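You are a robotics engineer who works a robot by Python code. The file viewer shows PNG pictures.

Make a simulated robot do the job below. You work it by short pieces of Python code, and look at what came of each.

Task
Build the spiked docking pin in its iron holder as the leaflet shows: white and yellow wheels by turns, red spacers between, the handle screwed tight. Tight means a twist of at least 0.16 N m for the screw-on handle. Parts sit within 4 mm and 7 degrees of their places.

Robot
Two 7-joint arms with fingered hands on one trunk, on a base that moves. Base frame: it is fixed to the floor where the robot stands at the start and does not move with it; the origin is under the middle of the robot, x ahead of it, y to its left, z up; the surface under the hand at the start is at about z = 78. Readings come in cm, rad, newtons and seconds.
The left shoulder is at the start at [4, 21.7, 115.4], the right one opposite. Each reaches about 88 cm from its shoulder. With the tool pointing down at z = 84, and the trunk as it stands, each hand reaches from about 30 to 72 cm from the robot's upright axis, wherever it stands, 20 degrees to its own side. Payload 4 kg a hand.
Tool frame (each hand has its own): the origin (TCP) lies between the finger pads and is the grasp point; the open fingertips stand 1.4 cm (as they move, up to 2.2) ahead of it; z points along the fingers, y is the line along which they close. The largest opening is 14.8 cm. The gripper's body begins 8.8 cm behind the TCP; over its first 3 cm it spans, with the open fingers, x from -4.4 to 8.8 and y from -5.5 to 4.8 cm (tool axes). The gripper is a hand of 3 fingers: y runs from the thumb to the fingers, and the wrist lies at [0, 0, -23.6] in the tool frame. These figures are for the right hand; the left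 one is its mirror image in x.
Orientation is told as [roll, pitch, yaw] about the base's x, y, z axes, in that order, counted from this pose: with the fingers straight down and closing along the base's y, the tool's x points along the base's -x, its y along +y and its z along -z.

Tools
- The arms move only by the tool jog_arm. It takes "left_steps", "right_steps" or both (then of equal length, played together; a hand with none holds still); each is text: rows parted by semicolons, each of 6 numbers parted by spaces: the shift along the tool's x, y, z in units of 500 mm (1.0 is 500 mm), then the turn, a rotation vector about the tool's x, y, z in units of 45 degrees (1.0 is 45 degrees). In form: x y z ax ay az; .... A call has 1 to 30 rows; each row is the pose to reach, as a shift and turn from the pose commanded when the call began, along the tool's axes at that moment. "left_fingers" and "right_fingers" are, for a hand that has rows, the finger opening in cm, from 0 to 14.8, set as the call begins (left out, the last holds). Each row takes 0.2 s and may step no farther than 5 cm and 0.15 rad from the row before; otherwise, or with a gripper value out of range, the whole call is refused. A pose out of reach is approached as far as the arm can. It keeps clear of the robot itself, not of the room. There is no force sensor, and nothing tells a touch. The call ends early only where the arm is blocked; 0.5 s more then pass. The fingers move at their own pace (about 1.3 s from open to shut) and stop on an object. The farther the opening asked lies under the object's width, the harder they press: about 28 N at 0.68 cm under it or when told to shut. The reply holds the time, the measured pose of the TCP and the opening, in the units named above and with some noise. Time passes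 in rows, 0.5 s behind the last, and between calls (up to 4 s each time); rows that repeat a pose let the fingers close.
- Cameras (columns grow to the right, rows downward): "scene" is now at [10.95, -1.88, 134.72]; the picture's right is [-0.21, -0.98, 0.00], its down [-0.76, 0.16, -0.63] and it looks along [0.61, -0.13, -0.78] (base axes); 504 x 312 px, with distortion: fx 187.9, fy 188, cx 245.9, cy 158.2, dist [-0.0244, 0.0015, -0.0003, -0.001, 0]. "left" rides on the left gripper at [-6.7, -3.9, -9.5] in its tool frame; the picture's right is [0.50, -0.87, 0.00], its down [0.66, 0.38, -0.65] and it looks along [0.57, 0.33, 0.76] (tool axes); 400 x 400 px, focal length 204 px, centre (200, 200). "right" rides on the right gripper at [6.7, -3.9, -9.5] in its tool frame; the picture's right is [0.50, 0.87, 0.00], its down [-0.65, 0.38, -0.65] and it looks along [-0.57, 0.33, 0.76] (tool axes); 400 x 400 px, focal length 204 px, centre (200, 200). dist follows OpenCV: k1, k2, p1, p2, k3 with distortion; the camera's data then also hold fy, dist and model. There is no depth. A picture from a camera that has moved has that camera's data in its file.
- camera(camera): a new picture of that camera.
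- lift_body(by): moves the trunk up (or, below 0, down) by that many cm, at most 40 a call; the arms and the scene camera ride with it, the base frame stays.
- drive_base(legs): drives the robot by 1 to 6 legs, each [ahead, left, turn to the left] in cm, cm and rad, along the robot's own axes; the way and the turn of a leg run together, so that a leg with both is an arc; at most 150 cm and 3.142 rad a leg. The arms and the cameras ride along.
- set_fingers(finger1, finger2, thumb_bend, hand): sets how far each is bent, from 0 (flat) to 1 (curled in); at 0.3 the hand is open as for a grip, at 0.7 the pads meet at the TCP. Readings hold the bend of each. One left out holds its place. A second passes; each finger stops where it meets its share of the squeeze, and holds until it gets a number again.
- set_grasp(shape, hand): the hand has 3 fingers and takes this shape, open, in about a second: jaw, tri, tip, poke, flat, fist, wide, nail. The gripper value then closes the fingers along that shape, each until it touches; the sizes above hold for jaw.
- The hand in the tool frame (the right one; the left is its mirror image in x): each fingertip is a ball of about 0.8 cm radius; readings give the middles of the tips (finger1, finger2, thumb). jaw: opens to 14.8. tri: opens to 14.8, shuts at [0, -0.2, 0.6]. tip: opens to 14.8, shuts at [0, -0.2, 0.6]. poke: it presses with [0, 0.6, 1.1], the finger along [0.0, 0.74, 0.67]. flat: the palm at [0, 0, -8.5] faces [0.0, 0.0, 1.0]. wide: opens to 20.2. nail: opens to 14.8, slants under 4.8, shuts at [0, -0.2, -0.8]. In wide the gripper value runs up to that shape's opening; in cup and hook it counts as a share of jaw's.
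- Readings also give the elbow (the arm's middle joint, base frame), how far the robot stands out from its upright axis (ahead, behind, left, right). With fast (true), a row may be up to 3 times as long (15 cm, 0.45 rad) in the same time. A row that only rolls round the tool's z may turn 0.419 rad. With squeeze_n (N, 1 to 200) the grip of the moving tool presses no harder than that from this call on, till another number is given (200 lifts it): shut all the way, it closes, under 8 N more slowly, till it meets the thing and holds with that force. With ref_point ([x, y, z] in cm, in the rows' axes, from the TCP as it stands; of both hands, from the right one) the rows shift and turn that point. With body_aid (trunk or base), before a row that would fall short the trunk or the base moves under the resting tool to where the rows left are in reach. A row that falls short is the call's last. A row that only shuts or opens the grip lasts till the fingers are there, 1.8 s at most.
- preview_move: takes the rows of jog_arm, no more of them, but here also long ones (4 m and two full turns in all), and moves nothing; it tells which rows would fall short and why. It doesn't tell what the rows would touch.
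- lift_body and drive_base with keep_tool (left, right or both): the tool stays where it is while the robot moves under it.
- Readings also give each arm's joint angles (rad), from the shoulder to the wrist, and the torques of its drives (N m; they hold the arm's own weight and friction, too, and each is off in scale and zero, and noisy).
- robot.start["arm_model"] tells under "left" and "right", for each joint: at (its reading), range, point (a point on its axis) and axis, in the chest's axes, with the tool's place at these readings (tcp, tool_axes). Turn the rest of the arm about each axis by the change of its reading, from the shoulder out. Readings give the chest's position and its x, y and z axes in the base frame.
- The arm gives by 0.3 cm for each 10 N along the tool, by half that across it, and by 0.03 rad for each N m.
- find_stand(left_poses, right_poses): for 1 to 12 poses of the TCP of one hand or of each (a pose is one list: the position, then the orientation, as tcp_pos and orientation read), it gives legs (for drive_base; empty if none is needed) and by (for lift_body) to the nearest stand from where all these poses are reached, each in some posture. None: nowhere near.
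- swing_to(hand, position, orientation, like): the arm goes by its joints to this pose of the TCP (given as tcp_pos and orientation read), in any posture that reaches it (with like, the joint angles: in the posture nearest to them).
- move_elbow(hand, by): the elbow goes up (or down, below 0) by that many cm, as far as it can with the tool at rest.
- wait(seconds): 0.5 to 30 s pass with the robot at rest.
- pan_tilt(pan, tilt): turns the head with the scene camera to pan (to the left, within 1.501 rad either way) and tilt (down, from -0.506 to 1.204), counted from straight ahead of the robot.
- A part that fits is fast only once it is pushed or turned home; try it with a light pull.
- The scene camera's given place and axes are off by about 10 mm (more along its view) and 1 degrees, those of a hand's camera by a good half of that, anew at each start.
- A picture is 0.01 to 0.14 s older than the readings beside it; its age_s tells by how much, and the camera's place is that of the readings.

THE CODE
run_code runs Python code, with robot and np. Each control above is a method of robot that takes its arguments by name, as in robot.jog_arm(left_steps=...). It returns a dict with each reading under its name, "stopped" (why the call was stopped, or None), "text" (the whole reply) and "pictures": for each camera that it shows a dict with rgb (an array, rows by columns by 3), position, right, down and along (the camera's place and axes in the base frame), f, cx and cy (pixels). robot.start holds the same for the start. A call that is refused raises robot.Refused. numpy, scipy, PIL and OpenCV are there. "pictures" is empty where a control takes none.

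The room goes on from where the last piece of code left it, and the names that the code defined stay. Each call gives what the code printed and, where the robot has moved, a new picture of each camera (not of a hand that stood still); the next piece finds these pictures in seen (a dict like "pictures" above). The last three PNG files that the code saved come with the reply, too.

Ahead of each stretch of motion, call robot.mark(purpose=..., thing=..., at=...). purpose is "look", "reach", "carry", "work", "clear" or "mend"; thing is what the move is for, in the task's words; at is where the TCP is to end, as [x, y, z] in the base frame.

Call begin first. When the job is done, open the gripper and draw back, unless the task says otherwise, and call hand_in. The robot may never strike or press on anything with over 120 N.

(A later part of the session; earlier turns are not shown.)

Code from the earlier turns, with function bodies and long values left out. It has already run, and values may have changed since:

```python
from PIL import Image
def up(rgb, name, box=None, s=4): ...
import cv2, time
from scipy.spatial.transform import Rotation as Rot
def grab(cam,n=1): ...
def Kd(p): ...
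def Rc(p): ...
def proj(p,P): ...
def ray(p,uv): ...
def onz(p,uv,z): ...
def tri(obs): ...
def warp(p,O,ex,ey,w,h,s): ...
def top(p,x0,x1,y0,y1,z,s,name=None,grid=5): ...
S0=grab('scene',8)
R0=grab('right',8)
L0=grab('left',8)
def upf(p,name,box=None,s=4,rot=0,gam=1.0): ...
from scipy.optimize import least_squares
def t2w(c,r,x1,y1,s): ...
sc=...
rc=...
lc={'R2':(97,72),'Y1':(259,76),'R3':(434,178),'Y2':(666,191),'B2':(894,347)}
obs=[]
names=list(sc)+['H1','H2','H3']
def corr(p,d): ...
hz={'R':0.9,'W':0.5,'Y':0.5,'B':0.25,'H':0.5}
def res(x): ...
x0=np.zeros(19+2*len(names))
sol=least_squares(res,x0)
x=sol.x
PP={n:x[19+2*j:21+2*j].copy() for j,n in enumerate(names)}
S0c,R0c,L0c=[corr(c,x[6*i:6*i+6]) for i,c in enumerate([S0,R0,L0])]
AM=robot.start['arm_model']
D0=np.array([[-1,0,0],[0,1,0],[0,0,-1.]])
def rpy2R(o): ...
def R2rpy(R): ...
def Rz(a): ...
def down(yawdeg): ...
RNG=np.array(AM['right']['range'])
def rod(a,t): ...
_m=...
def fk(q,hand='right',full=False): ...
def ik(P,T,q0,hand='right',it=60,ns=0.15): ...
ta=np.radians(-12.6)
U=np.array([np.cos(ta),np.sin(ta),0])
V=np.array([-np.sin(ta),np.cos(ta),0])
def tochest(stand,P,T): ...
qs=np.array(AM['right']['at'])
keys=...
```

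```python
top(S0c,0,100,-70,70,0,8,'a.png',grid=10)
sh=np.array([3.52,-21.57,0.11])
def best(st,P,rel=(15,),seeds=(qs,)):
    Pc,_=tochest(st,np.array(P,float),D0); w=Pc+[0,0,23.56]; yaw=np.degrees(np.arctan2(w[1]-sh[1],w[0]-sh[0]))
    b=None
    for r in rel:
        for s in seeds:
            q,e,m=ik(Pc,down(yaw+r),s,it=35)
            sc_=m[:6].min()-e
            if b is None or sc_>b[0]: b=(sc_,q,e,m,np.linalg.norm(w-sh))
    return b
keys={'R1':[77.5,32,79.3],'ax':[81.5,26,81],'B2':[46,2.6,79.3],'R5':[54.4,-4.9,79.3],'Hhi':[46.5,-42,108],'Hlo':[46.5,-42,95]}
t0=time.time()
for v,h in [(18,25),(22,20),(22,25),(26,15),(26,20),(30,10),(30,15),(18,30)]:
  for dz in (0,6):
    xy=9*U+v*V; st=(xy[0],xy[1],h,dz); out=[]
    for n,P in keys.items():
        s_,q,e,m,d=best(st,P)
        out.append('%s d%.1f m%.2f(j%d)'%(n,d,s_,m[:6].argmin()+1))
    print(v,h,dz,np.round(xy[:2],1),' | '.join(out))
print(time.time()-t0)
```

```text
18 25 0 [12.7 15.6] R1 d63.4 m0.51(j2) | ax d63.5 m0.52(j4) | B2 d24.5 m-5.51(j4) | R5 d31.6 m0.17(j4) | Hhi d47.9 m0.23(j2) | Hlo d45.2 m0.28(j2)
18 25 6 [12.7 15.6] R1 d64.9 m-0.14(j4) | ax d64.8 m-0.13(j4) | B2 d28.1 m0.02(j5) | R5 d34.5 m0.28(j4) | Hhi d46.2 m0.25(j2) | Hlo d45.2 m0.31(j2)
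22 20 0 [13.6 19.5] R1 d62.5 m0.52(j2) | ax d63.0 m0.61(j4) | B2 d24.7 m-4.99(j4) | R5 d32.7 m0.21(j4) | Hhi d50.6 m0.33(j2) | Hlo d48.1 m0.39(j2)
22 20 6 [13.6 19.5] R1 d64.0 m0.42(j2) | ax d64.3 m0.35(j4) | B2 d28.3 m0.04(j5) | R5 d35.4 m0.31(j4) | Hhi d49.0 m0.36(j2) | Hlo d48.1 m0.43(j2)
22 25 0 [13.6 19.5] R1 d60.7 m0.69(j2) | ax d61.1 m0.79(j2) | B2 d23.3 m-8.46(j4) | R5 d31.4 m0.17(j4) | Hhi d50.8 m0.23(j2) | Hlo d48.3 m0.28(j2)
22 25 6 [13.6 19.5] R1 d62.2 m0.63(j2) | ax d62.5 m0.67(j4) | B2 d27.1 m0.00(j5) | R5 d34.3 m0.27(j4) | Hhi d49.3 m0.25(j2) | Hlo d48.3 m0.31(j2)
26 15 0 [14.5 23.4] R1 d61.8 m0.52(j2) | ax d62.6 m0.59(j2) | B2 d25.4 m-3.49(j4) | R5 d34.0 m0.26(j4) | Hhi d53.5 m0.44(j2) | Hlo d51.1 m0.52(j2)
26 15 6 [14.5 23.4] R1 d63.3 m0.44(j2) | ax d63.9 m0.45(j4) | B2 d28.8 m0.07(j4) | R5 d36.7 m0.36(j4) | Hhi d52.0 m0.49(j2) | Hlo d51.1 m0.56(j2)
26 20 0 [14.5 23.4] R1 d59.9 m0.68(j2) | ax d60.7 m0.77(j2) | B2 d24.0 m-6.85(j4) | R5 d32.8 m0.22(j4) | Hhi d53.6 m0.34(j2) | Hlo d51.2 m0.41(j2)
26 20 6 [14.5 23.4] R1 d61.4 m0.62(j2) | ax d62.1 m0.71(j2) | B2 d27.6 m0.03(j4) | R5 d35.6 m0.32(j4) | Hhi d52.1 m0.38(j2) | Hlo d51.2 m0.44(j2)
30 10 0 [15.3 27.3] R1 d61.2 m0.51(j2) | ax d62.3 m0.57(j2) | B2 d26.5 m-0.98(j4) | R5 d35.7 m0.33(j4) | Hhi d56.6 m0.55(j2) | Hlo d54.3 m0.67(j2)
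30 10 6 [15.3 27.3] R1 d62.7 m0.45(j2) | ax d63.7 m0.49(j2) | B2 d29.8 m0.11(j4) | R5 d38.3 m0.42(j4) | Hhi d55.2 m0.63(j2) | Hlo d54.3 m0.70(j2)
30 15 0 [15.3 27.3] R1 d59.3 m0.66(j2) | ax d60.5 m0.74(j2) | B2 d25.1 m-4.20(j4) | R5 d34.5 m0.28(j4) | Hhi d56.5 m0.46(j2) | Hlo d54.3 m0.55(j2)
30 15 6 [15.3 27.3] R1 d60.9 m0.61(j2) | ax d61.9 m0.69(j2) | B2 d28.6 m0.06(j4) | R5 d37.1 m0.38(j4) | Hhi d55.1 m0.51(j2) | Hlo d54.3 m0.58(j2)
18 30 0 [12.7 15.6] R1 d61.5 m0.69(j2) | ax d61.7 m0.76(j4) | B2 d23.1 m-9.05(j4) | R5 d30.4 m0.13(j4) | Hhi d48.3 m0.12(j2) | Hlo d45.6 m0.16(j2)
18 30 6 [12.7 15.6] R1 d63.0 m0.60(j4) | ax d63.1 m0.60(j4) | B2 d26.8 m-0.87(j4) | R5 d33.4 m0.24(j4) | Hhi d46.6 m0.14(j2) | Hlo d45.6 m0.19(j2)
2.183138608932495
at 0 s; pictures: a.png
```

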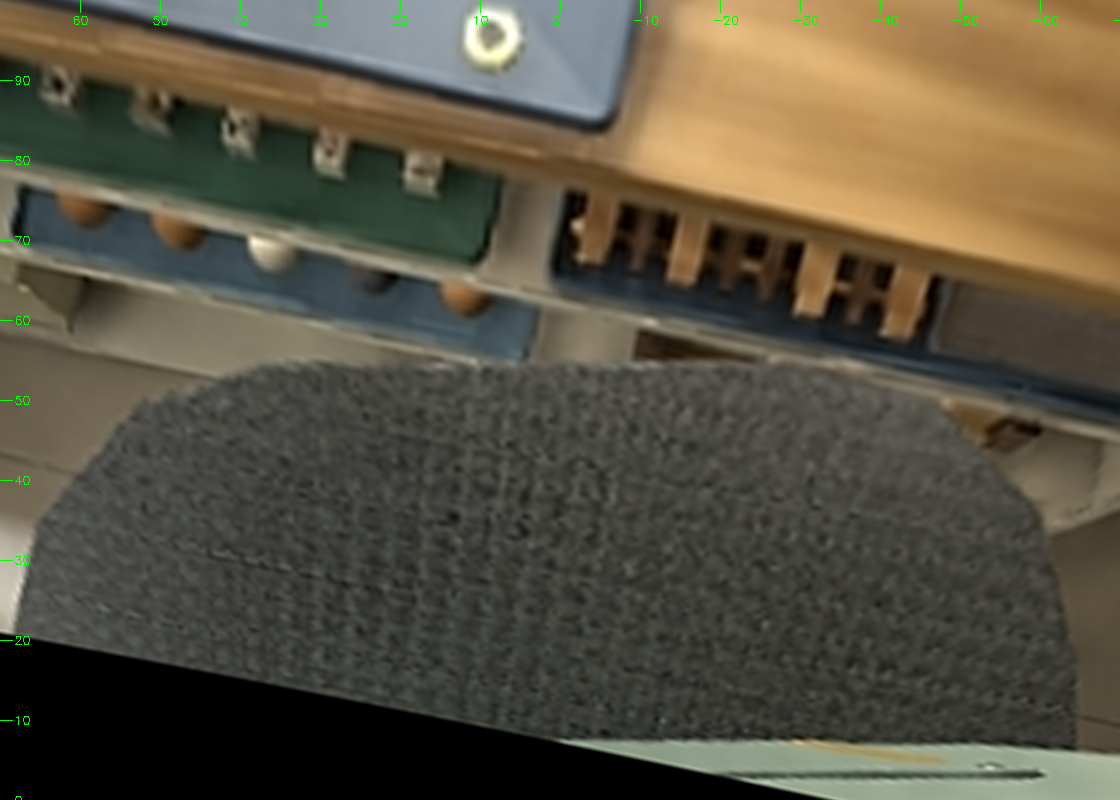

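```python
r=robot.camera(camera='right'); print(r.keys()); print(r['text'])
ps=[robot.camera(camera='right')['pictures']['right'] for i in range(6)]
for p in ps: print(p['position'],p['along'],p['right'],p['age_s'])
print(robot.start['right_tcp_pos'],robot.start['right_orientation'])
Rt=rpy2R(robot.start['right_orientation']); p=robot.start['pictures']['right']
print(Rt.T@(p['position']-robot.start['right_tcp_pos']), Rc(p)@Rt)
Rt=rpy2R(robot.start['left_orientation']); p=robot.start['pictures']['left']
print(Rt.T@(p['position']-robot.start['left_tcp_pos']), Rc(p)@Rt)
print(robot.preview_move(right_steps='0 0 0.1 0 0 0')['text'])
```

```text
dict_keys(['stopped', 'text', 'taken', 'pictures'])
taken
[ 35.03 -35.32 111.71] [ 0.5655  0.3279 -0.7567] [-0.5     0.8661  0.0016] 0.027
[ 35.03 -35.32 111.71] [ 0.5655  0.3279 -0.7567] [-0.5     0.8661  0.0016] 0.027
[ 35.03 -35.32 111.71] [ 0.5655  0.3279 -0.7567] [-0.5     0.8661  0.0016] 0.027
[ 35.03 -35.32 111.71] [ 0.5655  0.3279 -0.7567] [-0.5     0.8661  0.0016] 0.027
[ 35.03 -35.32 111.71] [ 0.5655  0.3279 -0.7567] [-0.5     0.8661  0.0016] 0.027
[ 35.03 -35.32 111.71] [ 0.5655  0.3279 -0.7567] [-0.5     0.8661  0.0016] 0.027
[41.69, -31.35, 102.18] [0.001, 0.003, 0.0]
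[ 6.68855999 -3.96048804 -9.51394239] [[ 5.00002550e-01  8.66099667e-01  7.66104856e-04]
 [-6.53935951e-01  3.78155476e-01 -6.55286928e-01]
 [-5.67767552e-01  3.27144836e-01  7.55327620e-01]]
[-6.73504313 -3.89324805 -9.43348894] [[ 0.49883765 -0.86659927 -0.00150233]
 [ 0.65518796  0.37834631 -0.65399093]
 [ 0.56731368  0.32533134  0.75653614]]
every row is in reach
right fingertips at the last pose, as now bent (base frame): [[34.5, -27.2, 96.8], [48.7, -27.2, 96.8], [41.6, -39.5, 96.8]]
at 0 s; pictures: scene
```

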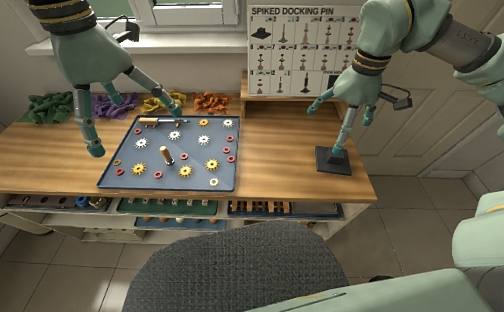

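```python
th=np.radians(16); Vm=np.array([[np.sin(th)/th,-(1-np.cos(th))/th],[(1-np.cos(th))/th,np.sin(th)/th]])
leg=np.linalg.solve(Vm,[15.0,26.4]); print(leg)
robot.mark(purpose='reach',thing='axle',at=[63.8,7.7,102.2])
r=robot.drive_base(legs=[[float(leg[0]),float(leg[1]),float(th)]]); print(r['text'])
rD=r
r=robot.pan_tilt(pan=-0.85,tilt=0.85); print(r['text']); rP=r
```

```text
[18.58853088 24.13382097]
time_s: 2.9
left_tcp_pos: [52.01, 51.97, 112.31]
left_orientation: [0.0, 0.001, 0.282]
left_gripper_width: 14.79
left_shape: jaw
left_bend: [0.3, 0.3, 0.3]
left_fingertips: [[-7.14, 4.08, 0.61], [7.09, 4.1, 0.61], [0.04, -8.19, 0.57]]
left_joint angles: [2.019, 0.6, -1.503, 1.845, -1.902, 2.208, -1.051]
left_joint torques: [14.23, -1.19, 6.66, -1.88, 0.08, -0.06, -0.09]
left_elbow: [34.85, 73.33, 129.67]
right_tcp_pos: [63.65, 7.61, 102.26]
right_orientation: [0.002, 0.002, 0.284]
right_gripper_width: 14.8
right_shape: jaw
right_bend: [0.3, 0.3, 0.3]
right_fingertips: [[7.08, 4.13, 0.62], [-7.08, 4.12, 0.56], [-0.02, -8.13, 0.58]]
right_joint angles: [1.688, 1.063, -1.356, 2.025, -2.222, 2.306, 1.719]
right_joint torques: [18.85, -1.5, 7.92, -2.28, 0.04, -0.18, 0.16]
right_elbow: [52.44, -16.94, 118.68]
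trunk travel left (down, up): [-32.5, 18.1]
robot x, y, heading: [15.25, 25.96, 0.28]
stands out: [52.3, 27.6, 46.0, 59.4]
chest position: [15.32, 26.2, 115.44]
chest axes: [[0.9601, 0.2795, -0.0037], [-0.2795, 0.9601, 0.0012], [0.0039, -0.0001, 1.0]]
head pan, tilt: [-0.208, 0.887]
time_s: 4.3
left_tcp_pos: [51.92, 52.09, 112.39]
left_orientation: [0.0, 0.001, 0.282]
left_gripper_width: 14.79
left_shape: jaw
left_bend: [0.3, 0.3, 0.3]
left_fingertips: [[-7.14, 4.08, 0.61], [7.09, 4.1, 0.61], [0.04, -8.19, 0.57]]
left_joint angles: [2.019, 0.6, -1.503, 1.843, -1.904, 2.208, -1.051]
left_joint torques: [13.96, -0.75, 6.45, -1.16, 0.12, -0.11, -0.04]
left_elbow: [34.85, 73.33, 129.67]
right_tcp_pos: [63.62, 7.66, 102.12]
right_orientation: [0.002, 0.002, 0.284]
right_gripper_width: 14.8
right_shape: jaw
right_bend: [0.3, 0.3, 0.3]
right_fingertips: [[7.08, 4.13, 0.62], [-7.08, 4.12, 0.56], [-0.02, -8.13, 0.58]]
right_joint angles: [1.688, 1.061, -1.358, 2.023, -2.222, 2.306, 1.719]
right_joint torques: [18.54, -1.24, 8.17, -1.59, 0.01, -0.11, 0.22]
right_elbow: [52.44, -16.94, 118.68]
trunk travel left (down, up): [-32.5, 18.1]
robot x, y, heading: [15.24, 25.96, 0.28]
stands out: [52.4, 27.6, 46.1, 59.4]
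chest position: [15.35, 26.25, 115.44]
chest axes: [[0.9601, 0.2795, -0.0042], [-0.2795, 0.9601, 0.0008], [0.0042, 0.0004, 1.0]]
head pan, tilt: [-0.848, 0.85]
at 4 s; pictures: scene, right, left
```

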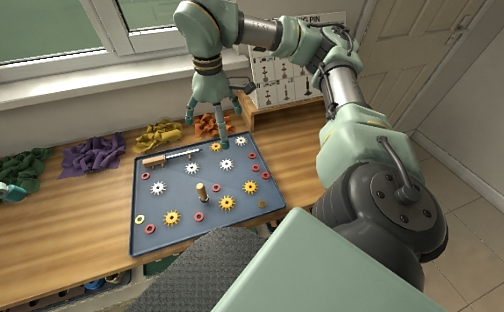

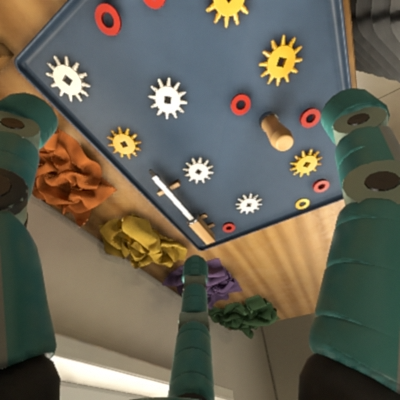

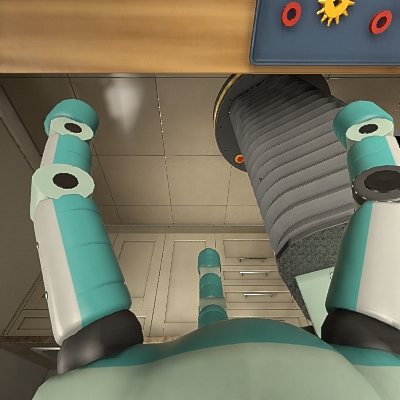

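```python
F={}
F['s0']=robot.start['pictures']['scene'];F['r0']=robot.start['pictures']['right'];F['l0']=robot.start['pictures']['left']
F['s1']=seen['scene'];F['r1']=seen['right'];F['l1']=seen['left']
dR=sol.x[6:12].copy(); dS=sol.x[0:6].copy(); dL=sol.x[12:18].copy()
top(corr(F['r1'],dR),42,90,-14,44,79,22,'a.png')
top(corr(F['s1'],dS),42,90,-14,44,79,22,'b.png')
upf(F['r1'],'c.png',(130,155,250,260),10)
for rr in (rD,rP):
  p=rr['pictures']['right'] if 'right' in rr['pictures'] else None
  if p is not None:
    Rt=rpy2R(rr['right_orientation']);print(Rt.T@(p['position']-rr['right_tcp_pos']), Rc(p)@Rt)
print(seen['right']['position'])
```

```text
[ 58.35   1.83 111.68]
at 4 s; pictures: a.png, b.png, c.png
```

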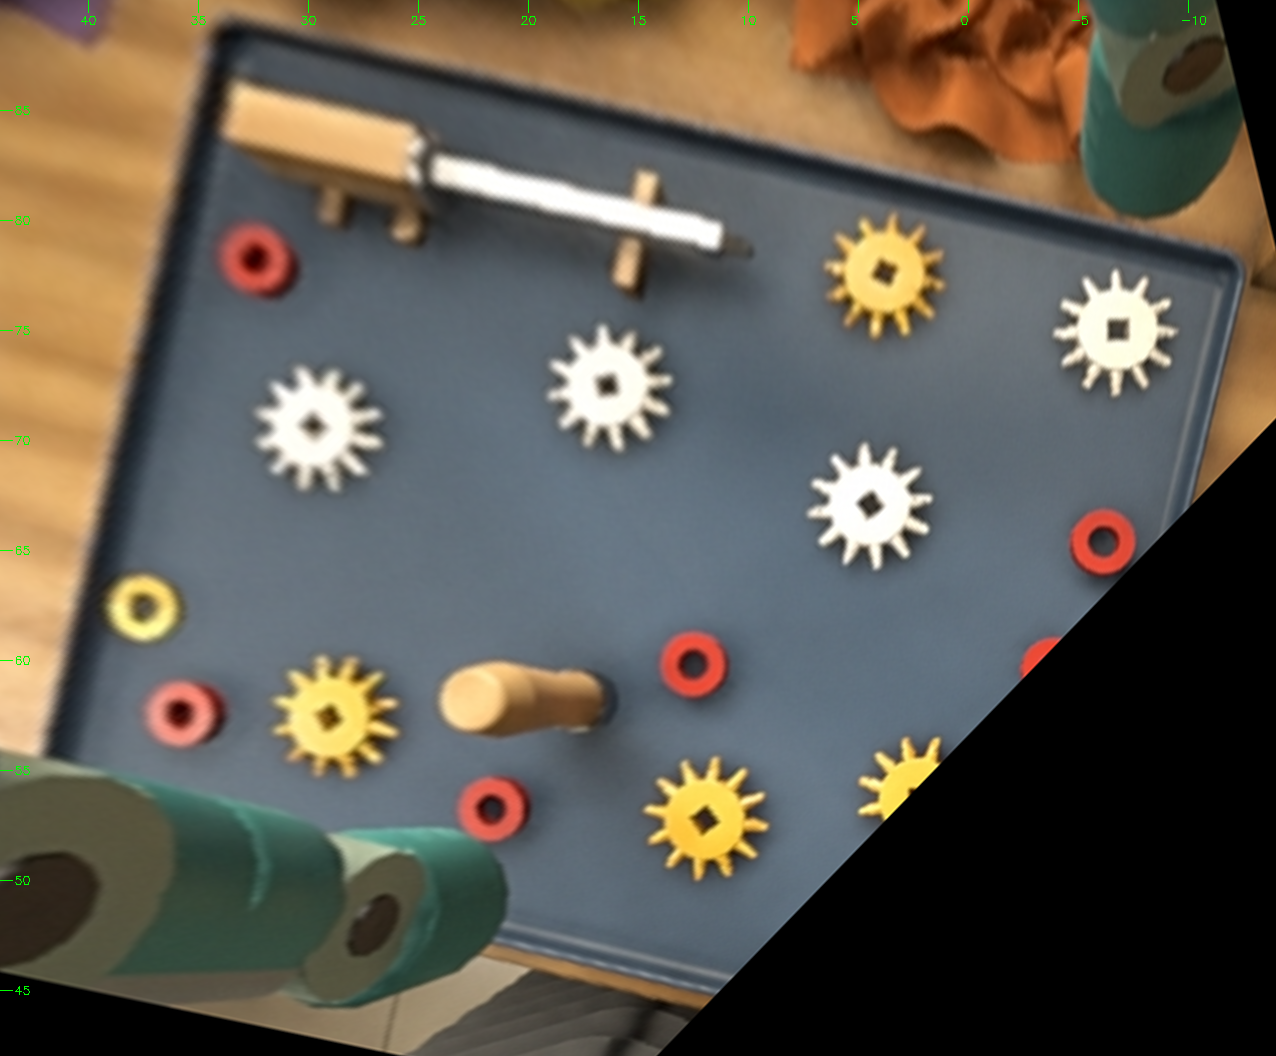

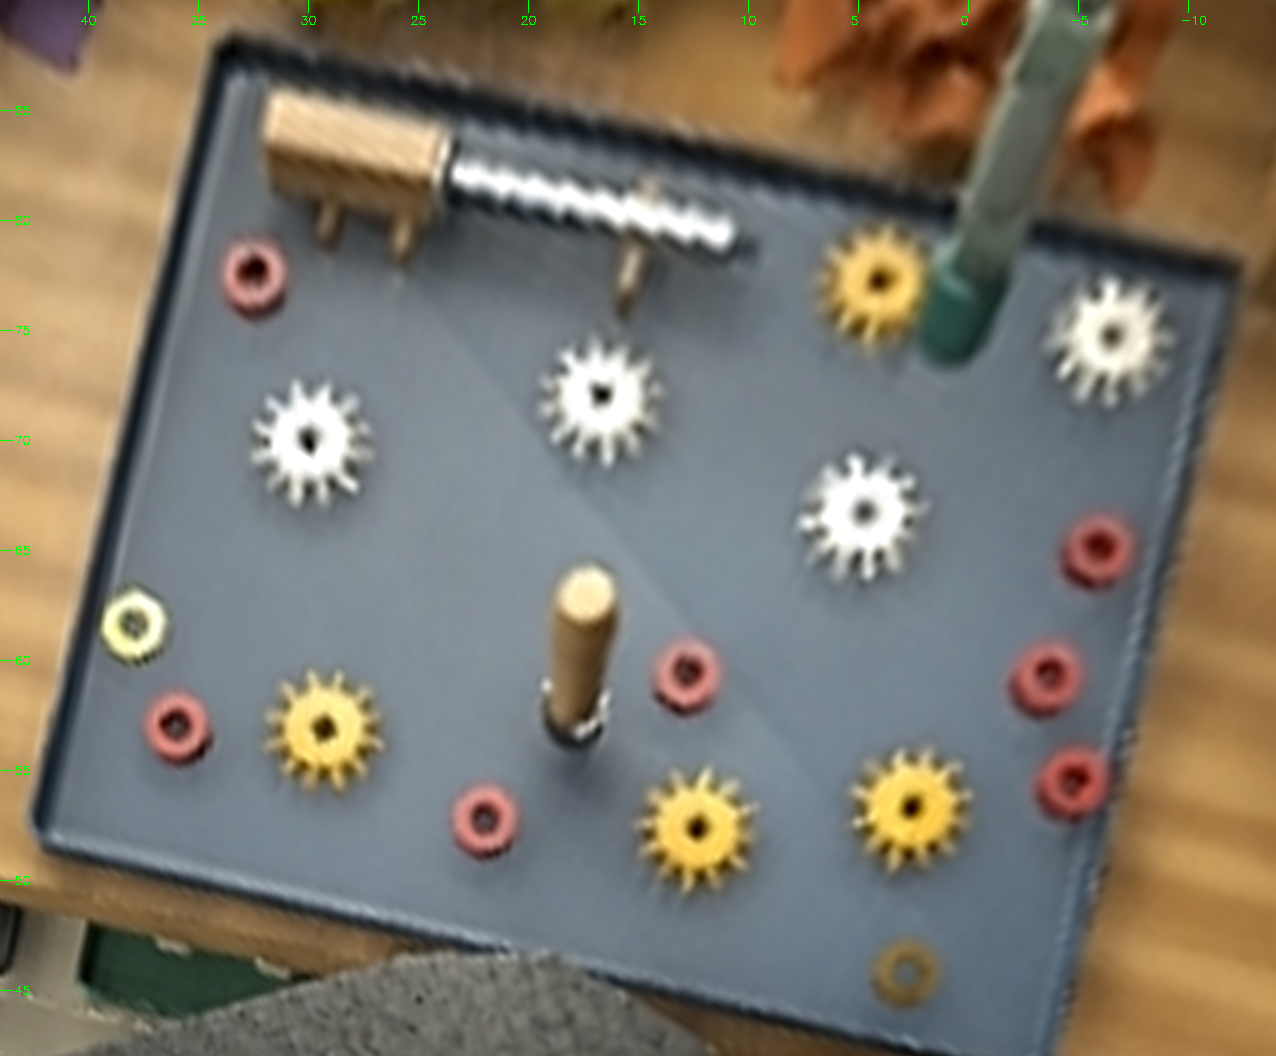

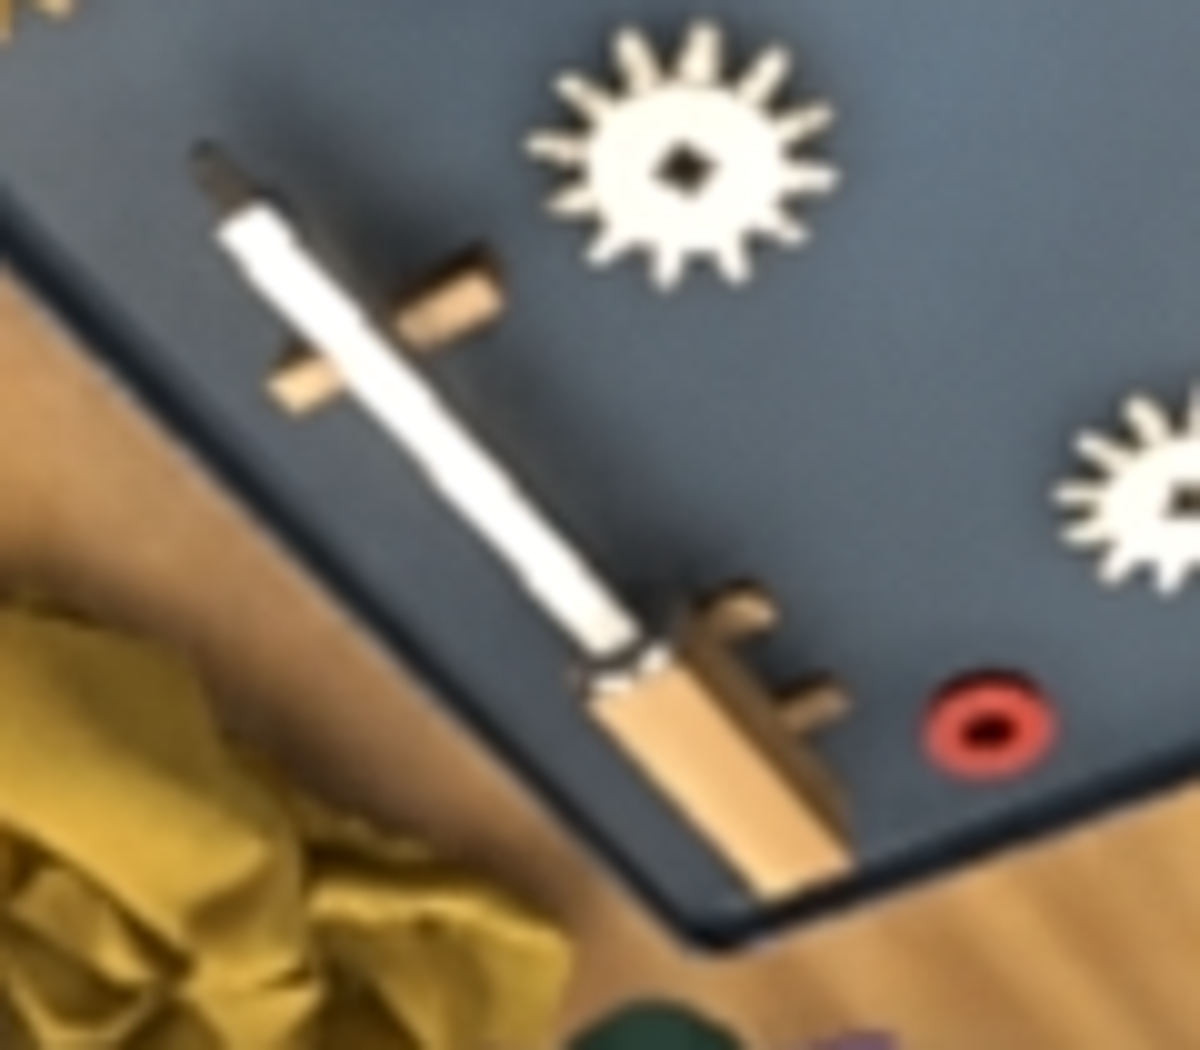

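```python
from scipy.interpolate import CubicSpline, PchipInterpolator
from scipy.spatial.transform import Slerp
def meas(r,hand='right'): return np.array(r[hand+'_tcp_pos'],float), rpy2R(r[hand+'_orientation'])
cmd={}
for h in ('left','right'):
    a,b=meas(rD,h),meas(rP,h); cmd[h]=((a[0]+b[0])/2,a[1])
last=rP; LOG=[]
def rv(R): return Rot.from_matrix(R).as_rotvec()
def dense(P0,R0,wps,blend=3.0):
    # polyline through the waypoints with rounded corners; orientation by slerp
    Ps=[np.array(P0,float)]+[np.array(w[0],float) for w in wps]; Rs=[R0]
    for w in wps: Rs.append(Rs[-1] if w[1] is None else w[1])
    L=[max(np.linalg.norm(Ps[i+1]-Ps[i]),32*np.linalg.norm(rv(Rs[i].T@Rs[i+1])),1e-3) for i in range(len(Ps)-1)]
    s=np.r_[0,np.cumsum(L)]; n=max(int(s[-1]/0.05),20); t=np.linspace(0,s[-1],n)
    P=np.stack([np.interp(t,s,np.array(Ps)[:,k]) for k in range(3)],1)
    Q=Slerp(s,Rot.from_matrix(Rs))(np.clip(t,0,s[-1])).as_quat()
    for i in range(1,n):
        if Q[i]@Q[i-1]<0: Q[i]*=-1
    X=np.c_[P,Q]; k=int(min(blend,s[-1]/3)/(t[1]-t[0]))
    if k>1 and len(wps)>1:
        Xp=np.r_[2*X[0]-X[k:0:-1],X,2*X[-1]-X[-2:-k-2:-1]]; w=np.bartlett(2*k+1); w/=w.sum()
        X=np.stack([np.convolve(Xp[:,j],w,'valid') for j in range(7)],1)
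    return t,X
def profile(S,v,a,vend):
    n=1
    while True:
        i=np.arange(n); st=np.minimum(np.minimum(v,a*(i+0.7)),vend+a*(n-1-i)*0.8)
        if st.sum()>=S-1e-6: return np.cumsum(st)*S/st.sum()
        n+=1
def plan(hand,wps,v=4.4,a=1.6,vend=0.8,blend=3.0,n=None):
    P0,R0=cmd[hand]; t,X=dense(P0,R0,wps,blend); ss=profile(t[-1],v,a,vend)
    if n: ss=t[-1]*(0.5-0.5*np.cos(np.pi*np.arange(1,n+1)/n))
    Y=np.stack([np.interp(ss,t,X[:,j]) for j in range(7)],1)
    return [(y[:3],Rot.from_quat(y[3:]).as_matrix()) for y in Y]
def rows(hand,poses,base=None):
    P0,R0=base or cmd[hand]
    return '; '.join(' '.join('%.6f'%z for z in np.r_[R0.T@(P-P0)/50,rv(R0.T@R)/(np.pi/4)]) for P,R in poses)
def show(r,hand='right'):
    P,R=meas(r,hand); c=cmd[hand]
    print('t%.1f'%r['time_s'],hand,P,np.round(np.degrees(r[hand+'_orientation']),1),'w',r[hand+'_gripper_width'],'err',np.round(P-c[0],2),np.round(np.degrees(rv(R@c[1].T)),2),'q',r[hand+'_joint angles'],'tq',r[hand+'_joint torques'],'cz',r['chest position'][2],'STOP:%s'%r['stopped'] if r['stopped'] else '')
def run(poses,fingers=None,hand='right',other=None,quiet=False,**kw):
    global last
    for i in range(0,len(poses),30):
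        ch=poses[i:i+30]; a={hand+'_steps':rows(hand,ch)}
        if fingers is not None and i==0: a[hand+'_fingers']=float(fingers)
        if other: a['left_steps']=rows('left',other[i:i+30])
        r=robot.jog_arm(**a,**kw); last=r
        cmd[hand]=ch[-1]
        if other: cmd['left']=other[i:i+30][-1]
        LOG.append((cmd[hand],{k:v for k,v in r.items() if k!='pictures'}))
        if r['stopped']:
            show(r,hand); print(r['text']); cmd[hand]=meas(r,hand); raise RuntimeError('stopped')
    if not quiet: show(r,hand)
    return r
def go(wps,fingers=None,hand='right',v=4.4,a=1.6,vend=0.8,blend=3.0,**kw):
    return run(plan(hand,wps,v,a,vend,blend),fingers,hand,**kw)
def prev(wps,hand='right'):
    ps=plan(hand,wps); k=int(np.ceil(len(ps)/30)); ps=ps[::-1][::k][::-1]
    print(len(ps),robot.preview_move(**{hand+'_steps':rows(hand,ps)})['text'])
def snap(name,cam='right'):
    p=dict(robot.camera(camera=cam)['pictures'][cam]); p['read']={k:v for k,v in last.items() if k not in('pictures','text')}; p['cmd']=cmd['right']; F[name]=p; return p
prev([([79.0,19.2,91],down(77.4)),([79.6,19.2,80.5],None)])
pr=plan('right',[([78.5,19.2,93],down(77.4))]); print(len(pr))
pl=plan('left',[(cmd['left'][0]+Rz(0.28)@np.array([-7,13,0]),None)],n=len(pr))
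print(robot.preview_move(left_steps=rows('left',pl))['text'])
robot.mark(purpose='reach',thing='axle',at=[78.5,19.2,93])
r=run(pr,fingers=7,other=pl); print(r['pictures'].keys()); print(r['text'])
snap('r2'); snap('s2','scene')
upf(F['r2'],'a.png',None,3)
```

```text
13 every row is in reach
right fingertips at the last pose, as now bent (base frame): [[74.0, 13.2, 80.1], [77.1, 27.1, 80.1], [87.6, 17.4, 80.1]]
11
every row is in reach
left fingertips at the last pose, as now bent (base frame): [[47.2, 68.5, 111.9], [33.6, 64.5, 111.9], [43.8, 54.7, 111.9]]
t7.7 right [78.36 19.18 93.23] [ 0.2 -0.1 77.5] w 6.91 err [-0.14 -0.02  0.23] [0.09 0.16 0.06] q [1.606, 0.616, -1.58, 1.325, -2.173, 1.93, 0.588] tq [27.94, 0.13, 8.28, -0.7, 0.09, -0.09, 0.24] cz 115.4 
dict_keys([])
time_s: 7.7
left_tcp_pos: [41.56, 62.63, 112.58]
left_orientation: [-0.002, 0.001, 0.282]
left_gripper_width: 14.79
left_shape: jaw
left_bend: [0.3, 0.3, 0.3]
left_fingertips: [[-7.14, 4.08, 0.61], [7.09, 4.1, 0.61], [0.04, -8.19, 0.57]]
left_joint angles: [2.152, 1.004, -1.56, 2.096, -1.888, 2.316, -1.255]
left_joint torques: [10.7, -4.71, 6.12, -1.81, 0.12, -0.01, -0.05]
left_elbow: [22.17, 81.49, 127.74]
right_tcp_pos: [78.36, 19.18, 93.23]
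right_orientation: [0.003, -0.001, 1.352]
right_gripper_width: 6.91
right_shape: jaw
right_bend: [0.52, 0.52, 0.51]
right_fingertips: [[3.59, 2.06, 0.6], [-3.64, 2.05, 0.61], [-0.04, -4.33, 0.6]]
right_joint angles: [1.606, 0.616, -1.58, 1.325, -2.173, 1.93, 0.588]
right_joint torques: [27.94, 0.13, 8.28, -0.7, 0.09, -0.09, 0.24]
right_elbow: [60.09, -2.5, 116.4]
left joints allow a turn about the tool's z of: [1.745, -4.538]
right joints allow a turn about the tool's z of: [2.793, -3.665]
trunk travel left (down, up): [-32.5, 18.1]
robot x, y, heading: [15.24, 25.96, 0.28]
stands out: [66.3, 27.6, 57.4, 47.1]
chest position: [15.4, 26.29, 115.4]
chest axes: [[0.9601, 0.2795, -0.0044], [-0.2796, 0.9601, -0.0003], [0.0041, 0.0015, 1.0]]
head pan, tilt: [-0.848, 0.85]
at 8 s; pictures: scene, right, left, a.png
```

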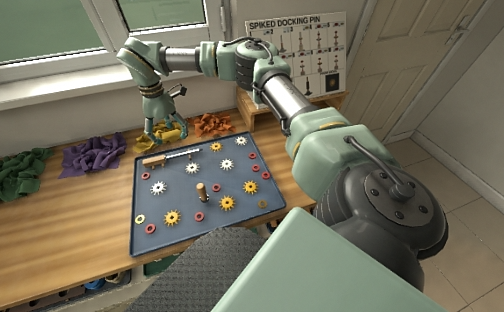

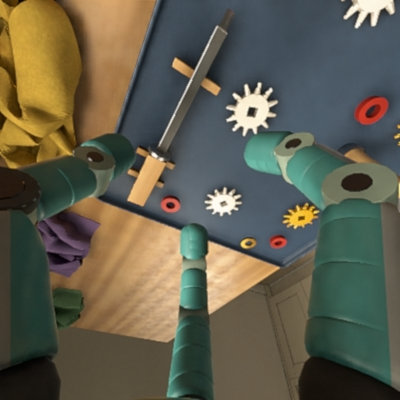

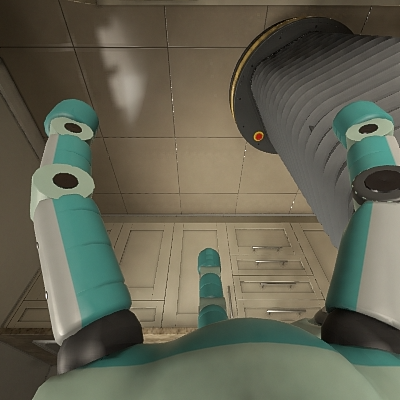

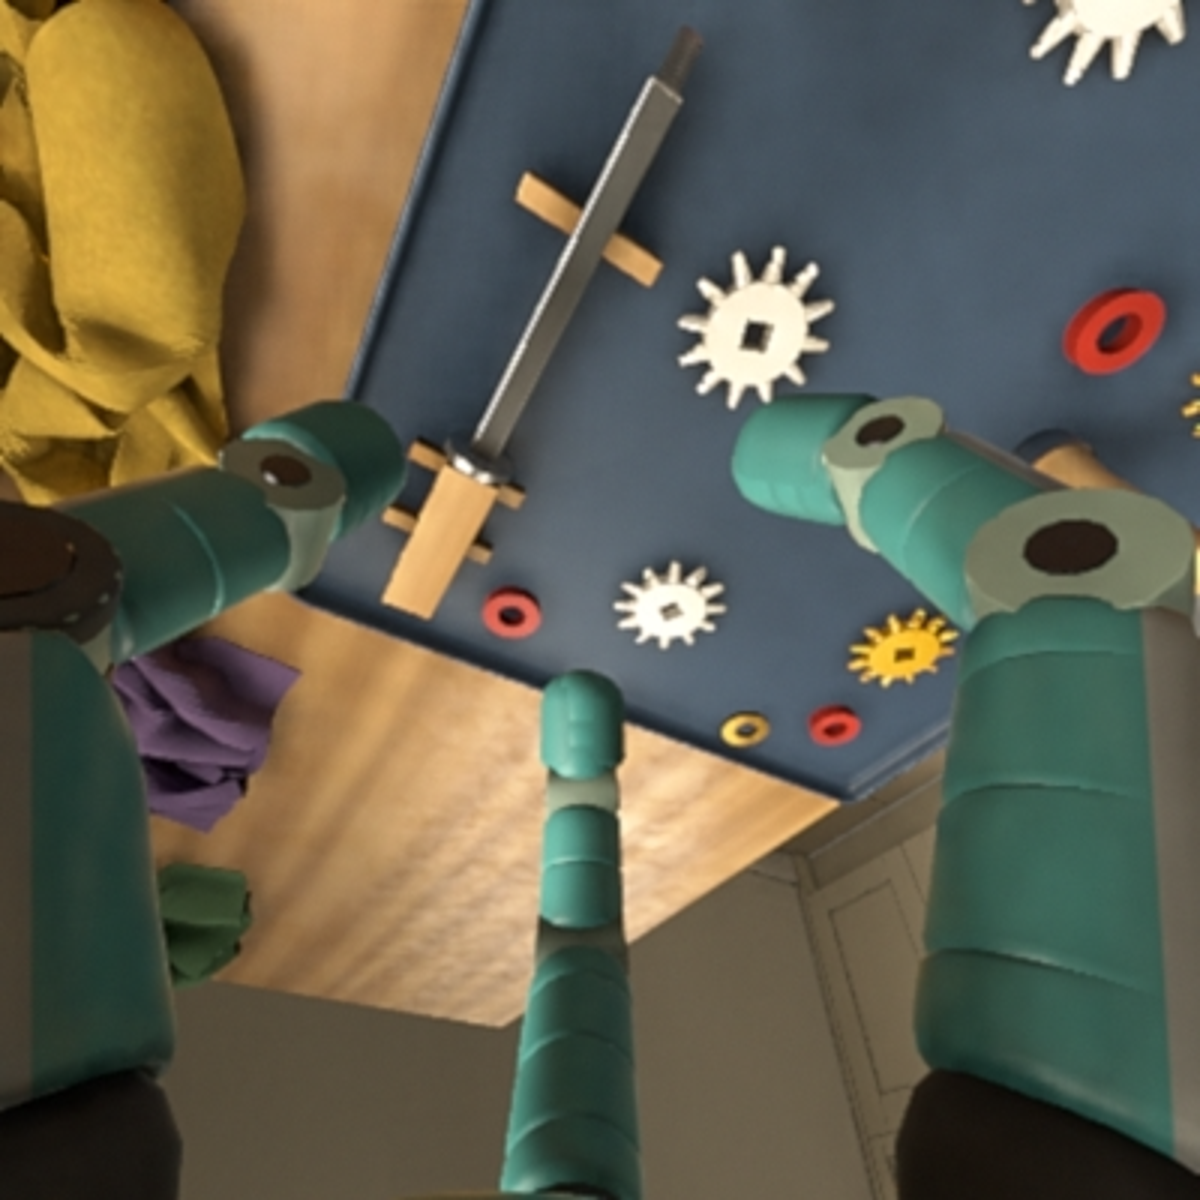

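```python
upf(F['s2'],'a.png',(240,5,355,105),10,gam=0.8)
from scipy import ndimage as ndi
HH={'R':1.0,'W':0.6,'Y':0.6,'B':0.25}; RAD={'R':1.5,'W':2.85,'Y':2.85,'B':1.45}
ZT=78.5
CAL={'r':dR.copy(),'s':dS.copy(),'l':dL.copy()}
def cam(n): return corr(F[n],CAL[n[0]])
def patch(p,xy,z,hw,s=20):
    return warp(p,[xy[0]+hw,xy[1]+hw,z],[0,-1,0],[-1,0,0],2*hw+1e-6+1/s,2*hw+1e-6+1/s,s).astype(float)
def chroma(im): return (im[...,0]-im[...,2])/(im[...,0]+im[...,2]+12)
def centroid(p,n,xy=None,z=None):
    k=n[0]; xy=np.array(PP[n] if xy is None else xy,float); z=ZT+HH[k]/2 if z is None else z; hw=RAD[k]+1.2; s=20
    for it in range(3):
        ring=np.array([[xy[0]+(RAD[k]+0.2)*np.cos(a),xy[1]+(RAD[k]+0.2)*np.sin(a),z] for a in np.linspace(0,6.28,16)]); uv=proj(p,ring)
        if uv.min()<1 or uv[:,0].max()>p['rgb'].shape[1]-2 or uv[:,1].max()>p['rgb'].shape[0]-2: return None
        im=patch(p,xy,z,hw,s); c=chroma(im); N=c.shape[0]; yy,xx=np.mgrid[:N,:N]; rr=np.hypot(yy-hw*s,xx-hw*s)/s
        bg=np.median(c[(rr>RAD[k]+0.5)&(rr<hw)]); fg=np.percentile(c[rr<RAD[k]],85)
        if bg>0.02 or fg-bg<0.08: return None
        m=c>(bg+fg)/2; lab,nl=ndi.label(m); 
        if nl==0: return None
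        cnt=ndi.sum(m&(rr<RAD[k]),lab,range(1,nl+1)); m=ndi.binary_fill_holes(lab==1+np.argmax(cnt))
        cy,cx=ndi.center_of_mass(m); d=np.array([hw-cy/s,hw-cx/s]); xy=xy+d
        if np.linalg.norm(d)>2: return None
    green=(im[...,1]>im[...,0]*1.15)&(im[...,1]>im[...,2]*1.02)
    if (green&(rr<RAD[k]+0.15)).sum()>150 or (m&(rr>RAD[k]+0.9)).any(): return None
    return xy,z,np.sqrt(m.sum()/np.pi)/s
PARTS=list(sc); OBS={}
def detect(fn,parts=None):
    p=cam(fn); out=[]
    for n in parts or PARTS:
        OBS.pop((fn,n),None); c=centroid(p,n)
        if c is not None:
            OBS[(fn,n)]=proj(p,np.r_[c[0],c[1]]); out.append('%s(%.2f,%.2f r%.2f)'%(n,*(c[0]-PP[n]),c[2]))
    print(fn,' '.join(out))
for fn in ['r0','r1','r2','s0','s1','s2','l0','l1']: detect(fn)
```

```text
r0 R1(0.30,0.28 r1.66) W2(0.02,-0.07 r2.96) Y4(0.07,0.15 r2.66) W4(-0.07,-0.05 r2.91) W3(0.05,-0.00 r2.88) R7(0.13,0.07 r1.62) R6(0.06,0.09 r1.59) R5(0.18,0.15 r1.47) Y3(-0.05,-0.12 r2.51) B2(0.04,0.07 r1.53) R4(0.07,0.11 r1.57)
r1 R1(0.61,0.22 r1.60) W1(0.28,0.01 r2.78) W2(0.21,-0.24 r2.74) Y4(0.05,-0.32 r2.55) W4(-0.00,-0.29 r2.63) W3(0.19,-0.31 r2.66) Y2(0.33,-0.15 r2.44) R4(0.39,0.02 r1.51) R3(0.48,-0.02 r1.56) Y1(0.43,-0.09 r2.56) R2(0.64,0.10 r1.55) B1(0.62,0.40 r1.72)
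r2 R1(1.35,0.70 r1.61) W1(0.92,0.45 r2.74) W2(0.82,0.17 r2.58) R2(1.37,0.62 r1.65) B1(1.21,0.87 r1.67)
s0 R1(-0.25,0.06 r1.45) W1(-0.16,-0.08 r2.72) W2(-0.10,-0.22 r2.71) Y4(-0.12,-0.10 r2.48) W4(-0.11,-0.23 r2.66) R7(-0.02,0.13 r1.47) R6(-0.03,0.11 r1.51) R5(-0.16,0.06 r1.37) Y3(-0.16,-0.13 r2.47) B2(-0.38,-0.07 r1.47) Y2(0.04,0.04 r2.46) R4(-0.24,0.16 r1.38) R3(-0.08,0.03 r1.51) Y1(-0.02,0.05 r2.38) R2(-0.10,0.07 r1.49) B1(0.04,0.07 r1.53)
s1 R1(-0.34,0.42 r1.48) W1(-0.47,0.13 r2.60) W2(-0.23,-0.06 r2.69) W4(-0.26,-0.15 r2.69) W3(-0.31,-0.01 r2.70) R7(-0.22,0.17 r1.45) R6(-0.15,0.24 r1.57) R5(-0.10,0.09 r1.60) Y3(-0.30,0.00 r2.39) B2(-0.13,0.15 r1.50) Y2(-0.17,0.21 r2.37) R4(-0.28,0.38 r1.49) R3(-0.12,0.39 r1.58) Y1(-0.19,0.31 r2.38) R2(-0.08,0.54 r1.53) B1(-0.18,0.57 r1.59)
s2 R1(-0.20,0.37 r1.55) W1(-0.51,0.19 r2.58) W2(-0.22,-0.02 r2.69) Y4(-0.34,-0.09 r2.49) W4(-0.35,-0.17 r2.65) W3(-0.29,-0.03 r2.71) R7(-0.18,0.15 r1.50) R6(-0.11,0.25 r1.60) Y3(-0.29,-0.01 r2.40) B2(-0.17,0.16 r1.53) Y2(-0.14,0.19 r2.36) R4(-0.23,0.44 r1.49) R3(-0.12,0.37 r1.58) Y1(-0.15,0.32 r2.40) R2(-0.09,0.52 r1.54) B1(-0.14,0.55 r1.62)
l0 B2(-0.00,0.02 r1.43) R3(0.00,0.07 r1.47) Y1(-0.12,-0.08 r2.38) R2(0.07,0.12 r1.51) B1(-0.03,0.02 r1.42)
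l1 R3(0.79,0.41 r1.55)
at 8 s; pictures: a.png
```

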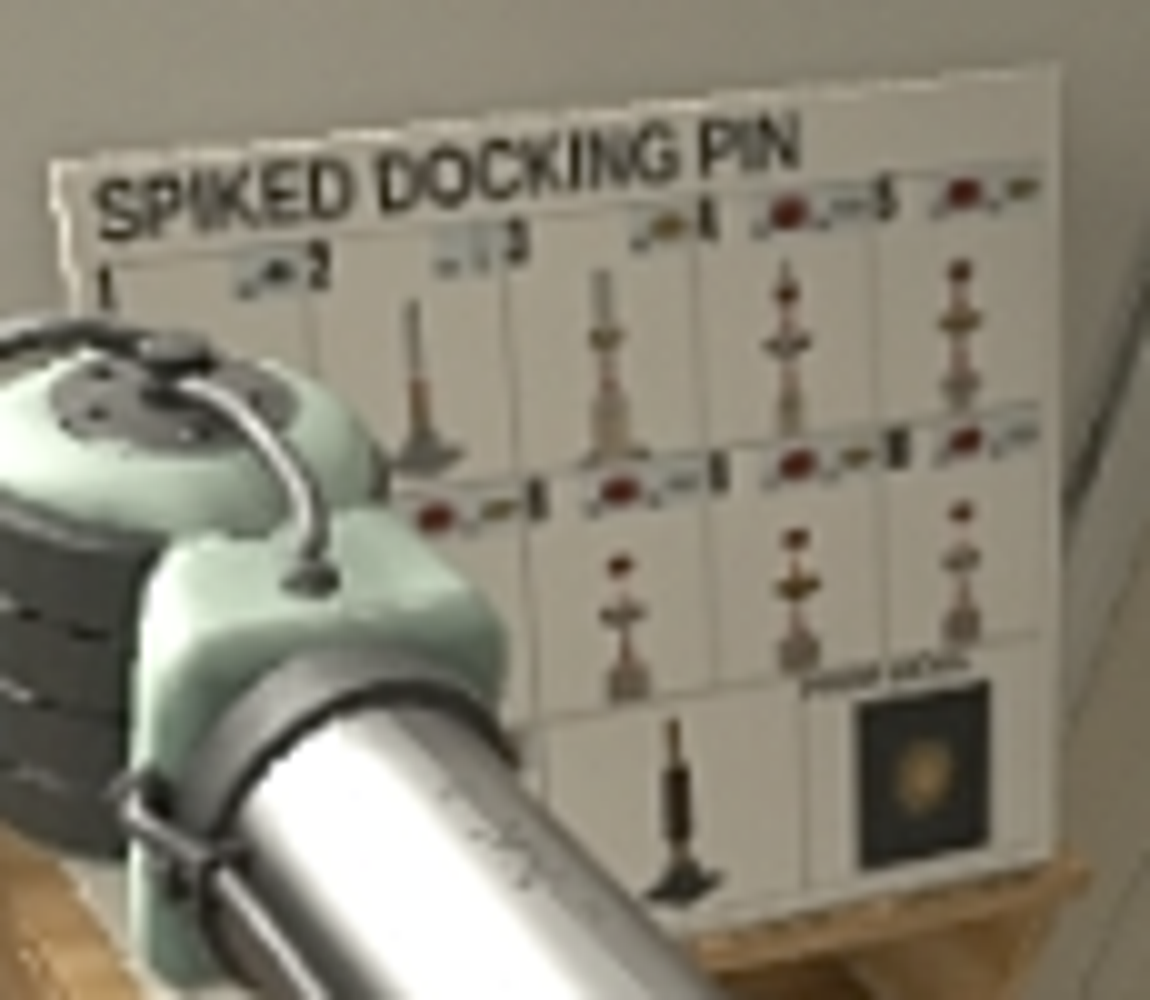

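```python
from scipy.sparse import lil_matrix
XP={}  # free 3D points
FD={}
def camf(fn,cal=None,fd=None,st0=None):
    p=corr(F[fn],CAL[fn[0]] if cal is None else cal)
    fd=FD.get(fn) if fd is None else fd
    if fd is not None: p=corr(p,fd)
    st0=ST0 if st0 is None else st0
    if fn in('r0','s0','l0'):
        R=Rz(st0[2]); p=dict(p); p['position']=R@p['position']+[st0[0],st0[1],0]
        for k in('right','down','along'): p[k]=R@p[k]
    return p
ST0=np.zeros(3)
def cam(n): return camf(n)
TOOLOBS=[]  # (point in tool frame, pixel, sigma)
CN_P=np.array([6.7,-3.9,-9.5]); 
def nominal():
    ps=[];Rs=[]
    for fn,p in F.items():
        if fn[0]=='r' and 'read' in p:
            P,R=meas(p['read']); ps.append(R.T@(p['position']-P)); Rs.append(Rc(p)@R)
    return np.mean(ps,0),Rot.from_matrix(Rs).mean().as_matrix(),np.std(ps,0)
F['r0']['read']={k:v for k,v in robot.start.items() if k!='pictures'}
def toolcam(cal=None):
    P,R,_=NOM; p={'position':P,'right':R[0],'down':R[1],'along':R[2],'f':204.5,'cx':200.,'cy':200.}
    return corr(p,CAL['r'] if cal is None else cal)
NOM=nominal(); print(NOM)
def BA(verbose=True,ztprior=(78.4,1.0)):
    global ZT,ST0
    fns=sorted({k[0] for k in OBS}); pn=sorted({k[1] for k in OBS if k[1] in PP and k[1] not in XP}); xn=sorted({k[1] for k in OBS if k[1] in XP})
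    x0=np.r_[CAL['r'],CAL['s'],CAL['l'],ZT,ST0,0,0,np.concatenate([FD.get(f,np.zeros(6)) for f in fns]),np.concatenate([PP[n] for n in pn]),np.concatenate([XP[n] for n in xn]) if xn else []]
    o1=24;o2=o1+6*len(fns);o3=o2+2*len(pn)
    byf={f:[(k[1],OBS[k]) for k in OBS if k[0]==f] for f in fns}
    def rs(x,det=False):
        cal={'r':x[0:6],'s':x[6:12],'l':x[12:18]}; r=[];D={}
        pts={n:np.array([x[o2+2*j],x[o2+2*j+1],x[18]+HH.get(n[0],1)/2]) for j,n in enumerate(pn)}
        pts.update({n:x[o3+3*j:o3+3*j+3] for j,n in enumerate(xn)})
        for i,f in enumerate(fns):
            fd=x[o1+6*i:o1+6*i+6]; p=camf(f,cal[f[0]],fd,x[19:22]); p['cx']=p['cx']+(x[22] if f[0]=='r' else -0.5); p['cy']=p['cy']+(x[23] if f[0]=='r' else -0.5)
            e=proj(p,np.array([pts[n] for n,_ in byf[f]]))-np.array([u for _,u in byf[f]]); D[f]=e
            r+=[e.ravel()/0.35,fd[:3]/0.06,fd[3:]/0.0015]
        tc=toolcam(cal['r']); tc['cx']+=x[22]; tc['cy']+=x[23]
        for Pt,uv,sg in TOOLOBS: r.append((proj(tc,Pt)-uv)/sg)
        r+=[x[6:9]/np.array([.7,.7,1.2]),x[9:12]/0.012,x[0:3]/0.4,x[3:6]/0.007,x[12:15]/0.4,x[15:18]/0.007,[(x[18]-ztprior[0])/ztprior[1]],x[19:21]/0.3,[x[21]/0.004],x[22:24]/0.001]
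        return D if det else np.concatenate(r)
    s=least_squares(rs,x0,loss='soft_l1',f_scale=1.5,x_scale='jac',max_nfev=30); x=s.x
    CAL['r'],CAL['s'],CAL['l']=x[0:6].copy(),x[6:12].copy(),x[12:18].copy(); ZT=x[18]; ST0=x[19:22].copy()
    for i,f in enumerate(fns): FD[f]=x[o1+6*i:o1+6*i+6].copy()
    for j,n in enumerate(pn): PP[n]=x[o2+2*j:o2+2*j+2].copy()
    for j,n in enumerate(xn): XP[n]=x[o3+3*j:o3+3*j+3].copy()
    sd=np.sqrt(np.diag(np.linalg.pinv(s.jac.T@s.jac)))
    if verbose:
        print('calR',np.round(CAL['r'],4),'sd',np.round(sd[:6],4)); print('ZT',round(ZT,3),round(sd[18],3),'ST0',np.round(ST0,3),'toolcam',np.round(toolcam()['position'],2))
        D=rs(x,True); print({f:round(float(np.sqrt(np.mean(D[f]**2))),2) for f in D})
        print({n:np.round(XP[n],2) for n in xn})
BA()
for fn in ['r0','r1','r2','s0','s1','s2','l0','l1']: detect(fn)
BA()
tc=toolcam(); im=upf(F['r2'],'b.png',(60,110,340,280),5); a=np.array(im)
for t in F['r2']['read']['right_fingertips']:
    uv=(proj(tc,np.array(t))+0.5-[60,110])*5; d=np.linalg.norm(t-tc['position'])
    cv2.circle(a,tuple(np.int32(uv)),int(5*204.5*0.8/d),(255,0,0),1); cv2.circle(a,tuple(np.int32(uv)),2,(255,0,0),-1)
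Image.fromarray(a).save('b.png')
top(cam('r2'),72,88,6,34,81.3,45,'c.png',grid=1)
```

```text
(array([ 6.71475668, -3.92540709, -9.47620074]), array([[ 0.49961377,  0.86624701,  0.00148092],
       [-0.65401915,  0.37832984, -0.6550767 ],
       [-0.56801851,  0.32631679,  0.75556093]]), array([0.02619669, 0.03508095, 0.03774164]))
calR [ 0.5806 -0.096   0.7033 -0.0097  0.     -0.0108] sd [0.1866 0.2558 0.2892 0.0029 0.0036 0.0039]
ZT 78.277 0.369 ST0 [ 0.137 -0.016  0.001] toolcam [ 6.67 -3.23 -8.88]
{'l0': 0.2, 'l1': 0.08, 'r0': 0.18, 'r1': 0.15, 'r2': 0.21, 's0': 0.21, 's1': 0.15, 's2': 0.12}
{}
r0 R1(-0.17,-0.15 r1.65) W2(-0.02,-0.03 r2.95) Y4(0.14,0.19 r2.65) W4(0.05,0.00 r2.89) W3(0.04,0.08 r2.87) R7(0.04,-0.05 r1.61) R6(-0.03,-0.07 r1.58) R5(0.06,0.06 r1.47) Y3(-0.01,0.00 r2.51) B2(0.02,0.09 r1.53) R4(-0.07,-0.12 r1.57)
r1 R1(-0.02,0.02 r1.60) W1(0.01,0.06 r2.78) W2(0.00,0.03 r2.73) Y4(-0.02,-0.02 r2.54) W4(-0.02,0.01 r2.62) W3(-0.00,-0.00 r2.65) Y2(-0.02,-0.00 r2.44) R4(0.03,-0.01 r1.51) R3(0.01,-0.03 r1.56) Y1(-0.01,-0.05 r2.57) R2(0.00,-0.10 r1.55) B1(0.01,0.12 r1.73)
r2 R1(0.06,-0.01 r1.60) W1(-0.00,0.01 r2.73) W2(-0.02,0.01 r2.58) R4(0.19,-0.04 r1.60) R2(0.07,-0.10 r1.65) B1(-0.06,0.06 r1.67)
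s0 R1(0.13,0.23 r1.46) W1(0.51,0.27 r2.75) W2(0.51,0.20 r2.72) Y4(0.50,0.29 r2.48) W4(0.42,0.13 r2.64) R7(0.29,0.25 r1.47) R6(0.29,0.16 r1.51) R5(0.11,0.15 r1.37) Y3(0.31,0.17 r2.47) B2(0.01,0.07 r1.47) Y2(0.42,0.23 r2.47) R4(0.15,0.20 r1.38) R3(0.25,0.14 r1.52) Y1(0.41,0.32 r2.40) R2(0.18,0.20 r1.50) B1(0.41,0.19 r1.55)
s1 R1(0.16,0.12 r1.48) W1(0.28,0.01 r2.62) W2(0.50,-0.02 r2.70) W4(0.48,-0.03 r2.68) W3(0.31,0.05 r2.70) R7(0.24,0.07 r1.44) R6(0.28,0.07 r1.57) R5(0.28,-0.03 r1.59) Y3(0.26,0.04 r2.38) B2(0.34,0.03 r1.50) Y2(0.28,0.06 r2.38) R4(0.18,0.06 r1.49) R3(0.25,0.08 r1.59) Y1(0.27,0.09 r2.40) R2(0.21,0.13 r1.55) B1(0.20,0.14 r1.61)
s2 R1(0.26,0.05 r1.54) W1(0.22,0.07 r2.61) W2(0.49,0.02 r2.70) Y4(0.44,-0.01 r2.49) W4(0.37,-0.03 r2.64) W3(0.31,0.03 r2.70) R7(0.27,0.05 r1.49) R6(0.31,0.08 r1.59) Y3(0.26,0.02 r2.39) B2(0.29,0.05 r1.52) Y2(0.29,0.04 r2.37) R4(0.21,0.13 r1.49) R3(0.23,0.06 r1.58) Y1(0.29,0.10 r2.42) R2(0.18,0.11 r1.56) B1(0.21,0.13 r1.63)
l0 B2(0.09,0.03 r1.44) R3(0.07,0.05 r1.49) Y1(0.07,0.02 r2.42) R2(0.10,0.06 r1.54) B1(0.11,-0.08 r1.44)
l1 R3(0.10,0.11 r1.55)
calR [ 0.5039 -0.034   0.7492 -0.012  -0.0017 -0.0127] sd [0.1807 0.2501 0.287  0.0024 0.0035 0.0039]
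ZT 78.206 0.365 ST0 [ 0.118 -0.06   0.001] toolcam [ 6.56 -3.26 -8.89]
{'l0': 0.19, 'l1': 0.08, 'r0': 0.18, 'r1': 0.14, 'r2': 0.22, 's0': 0.22, 's1': 0.16, 's2': 0.13}
{}
at 8 s; pictures: b.png, c.png
```

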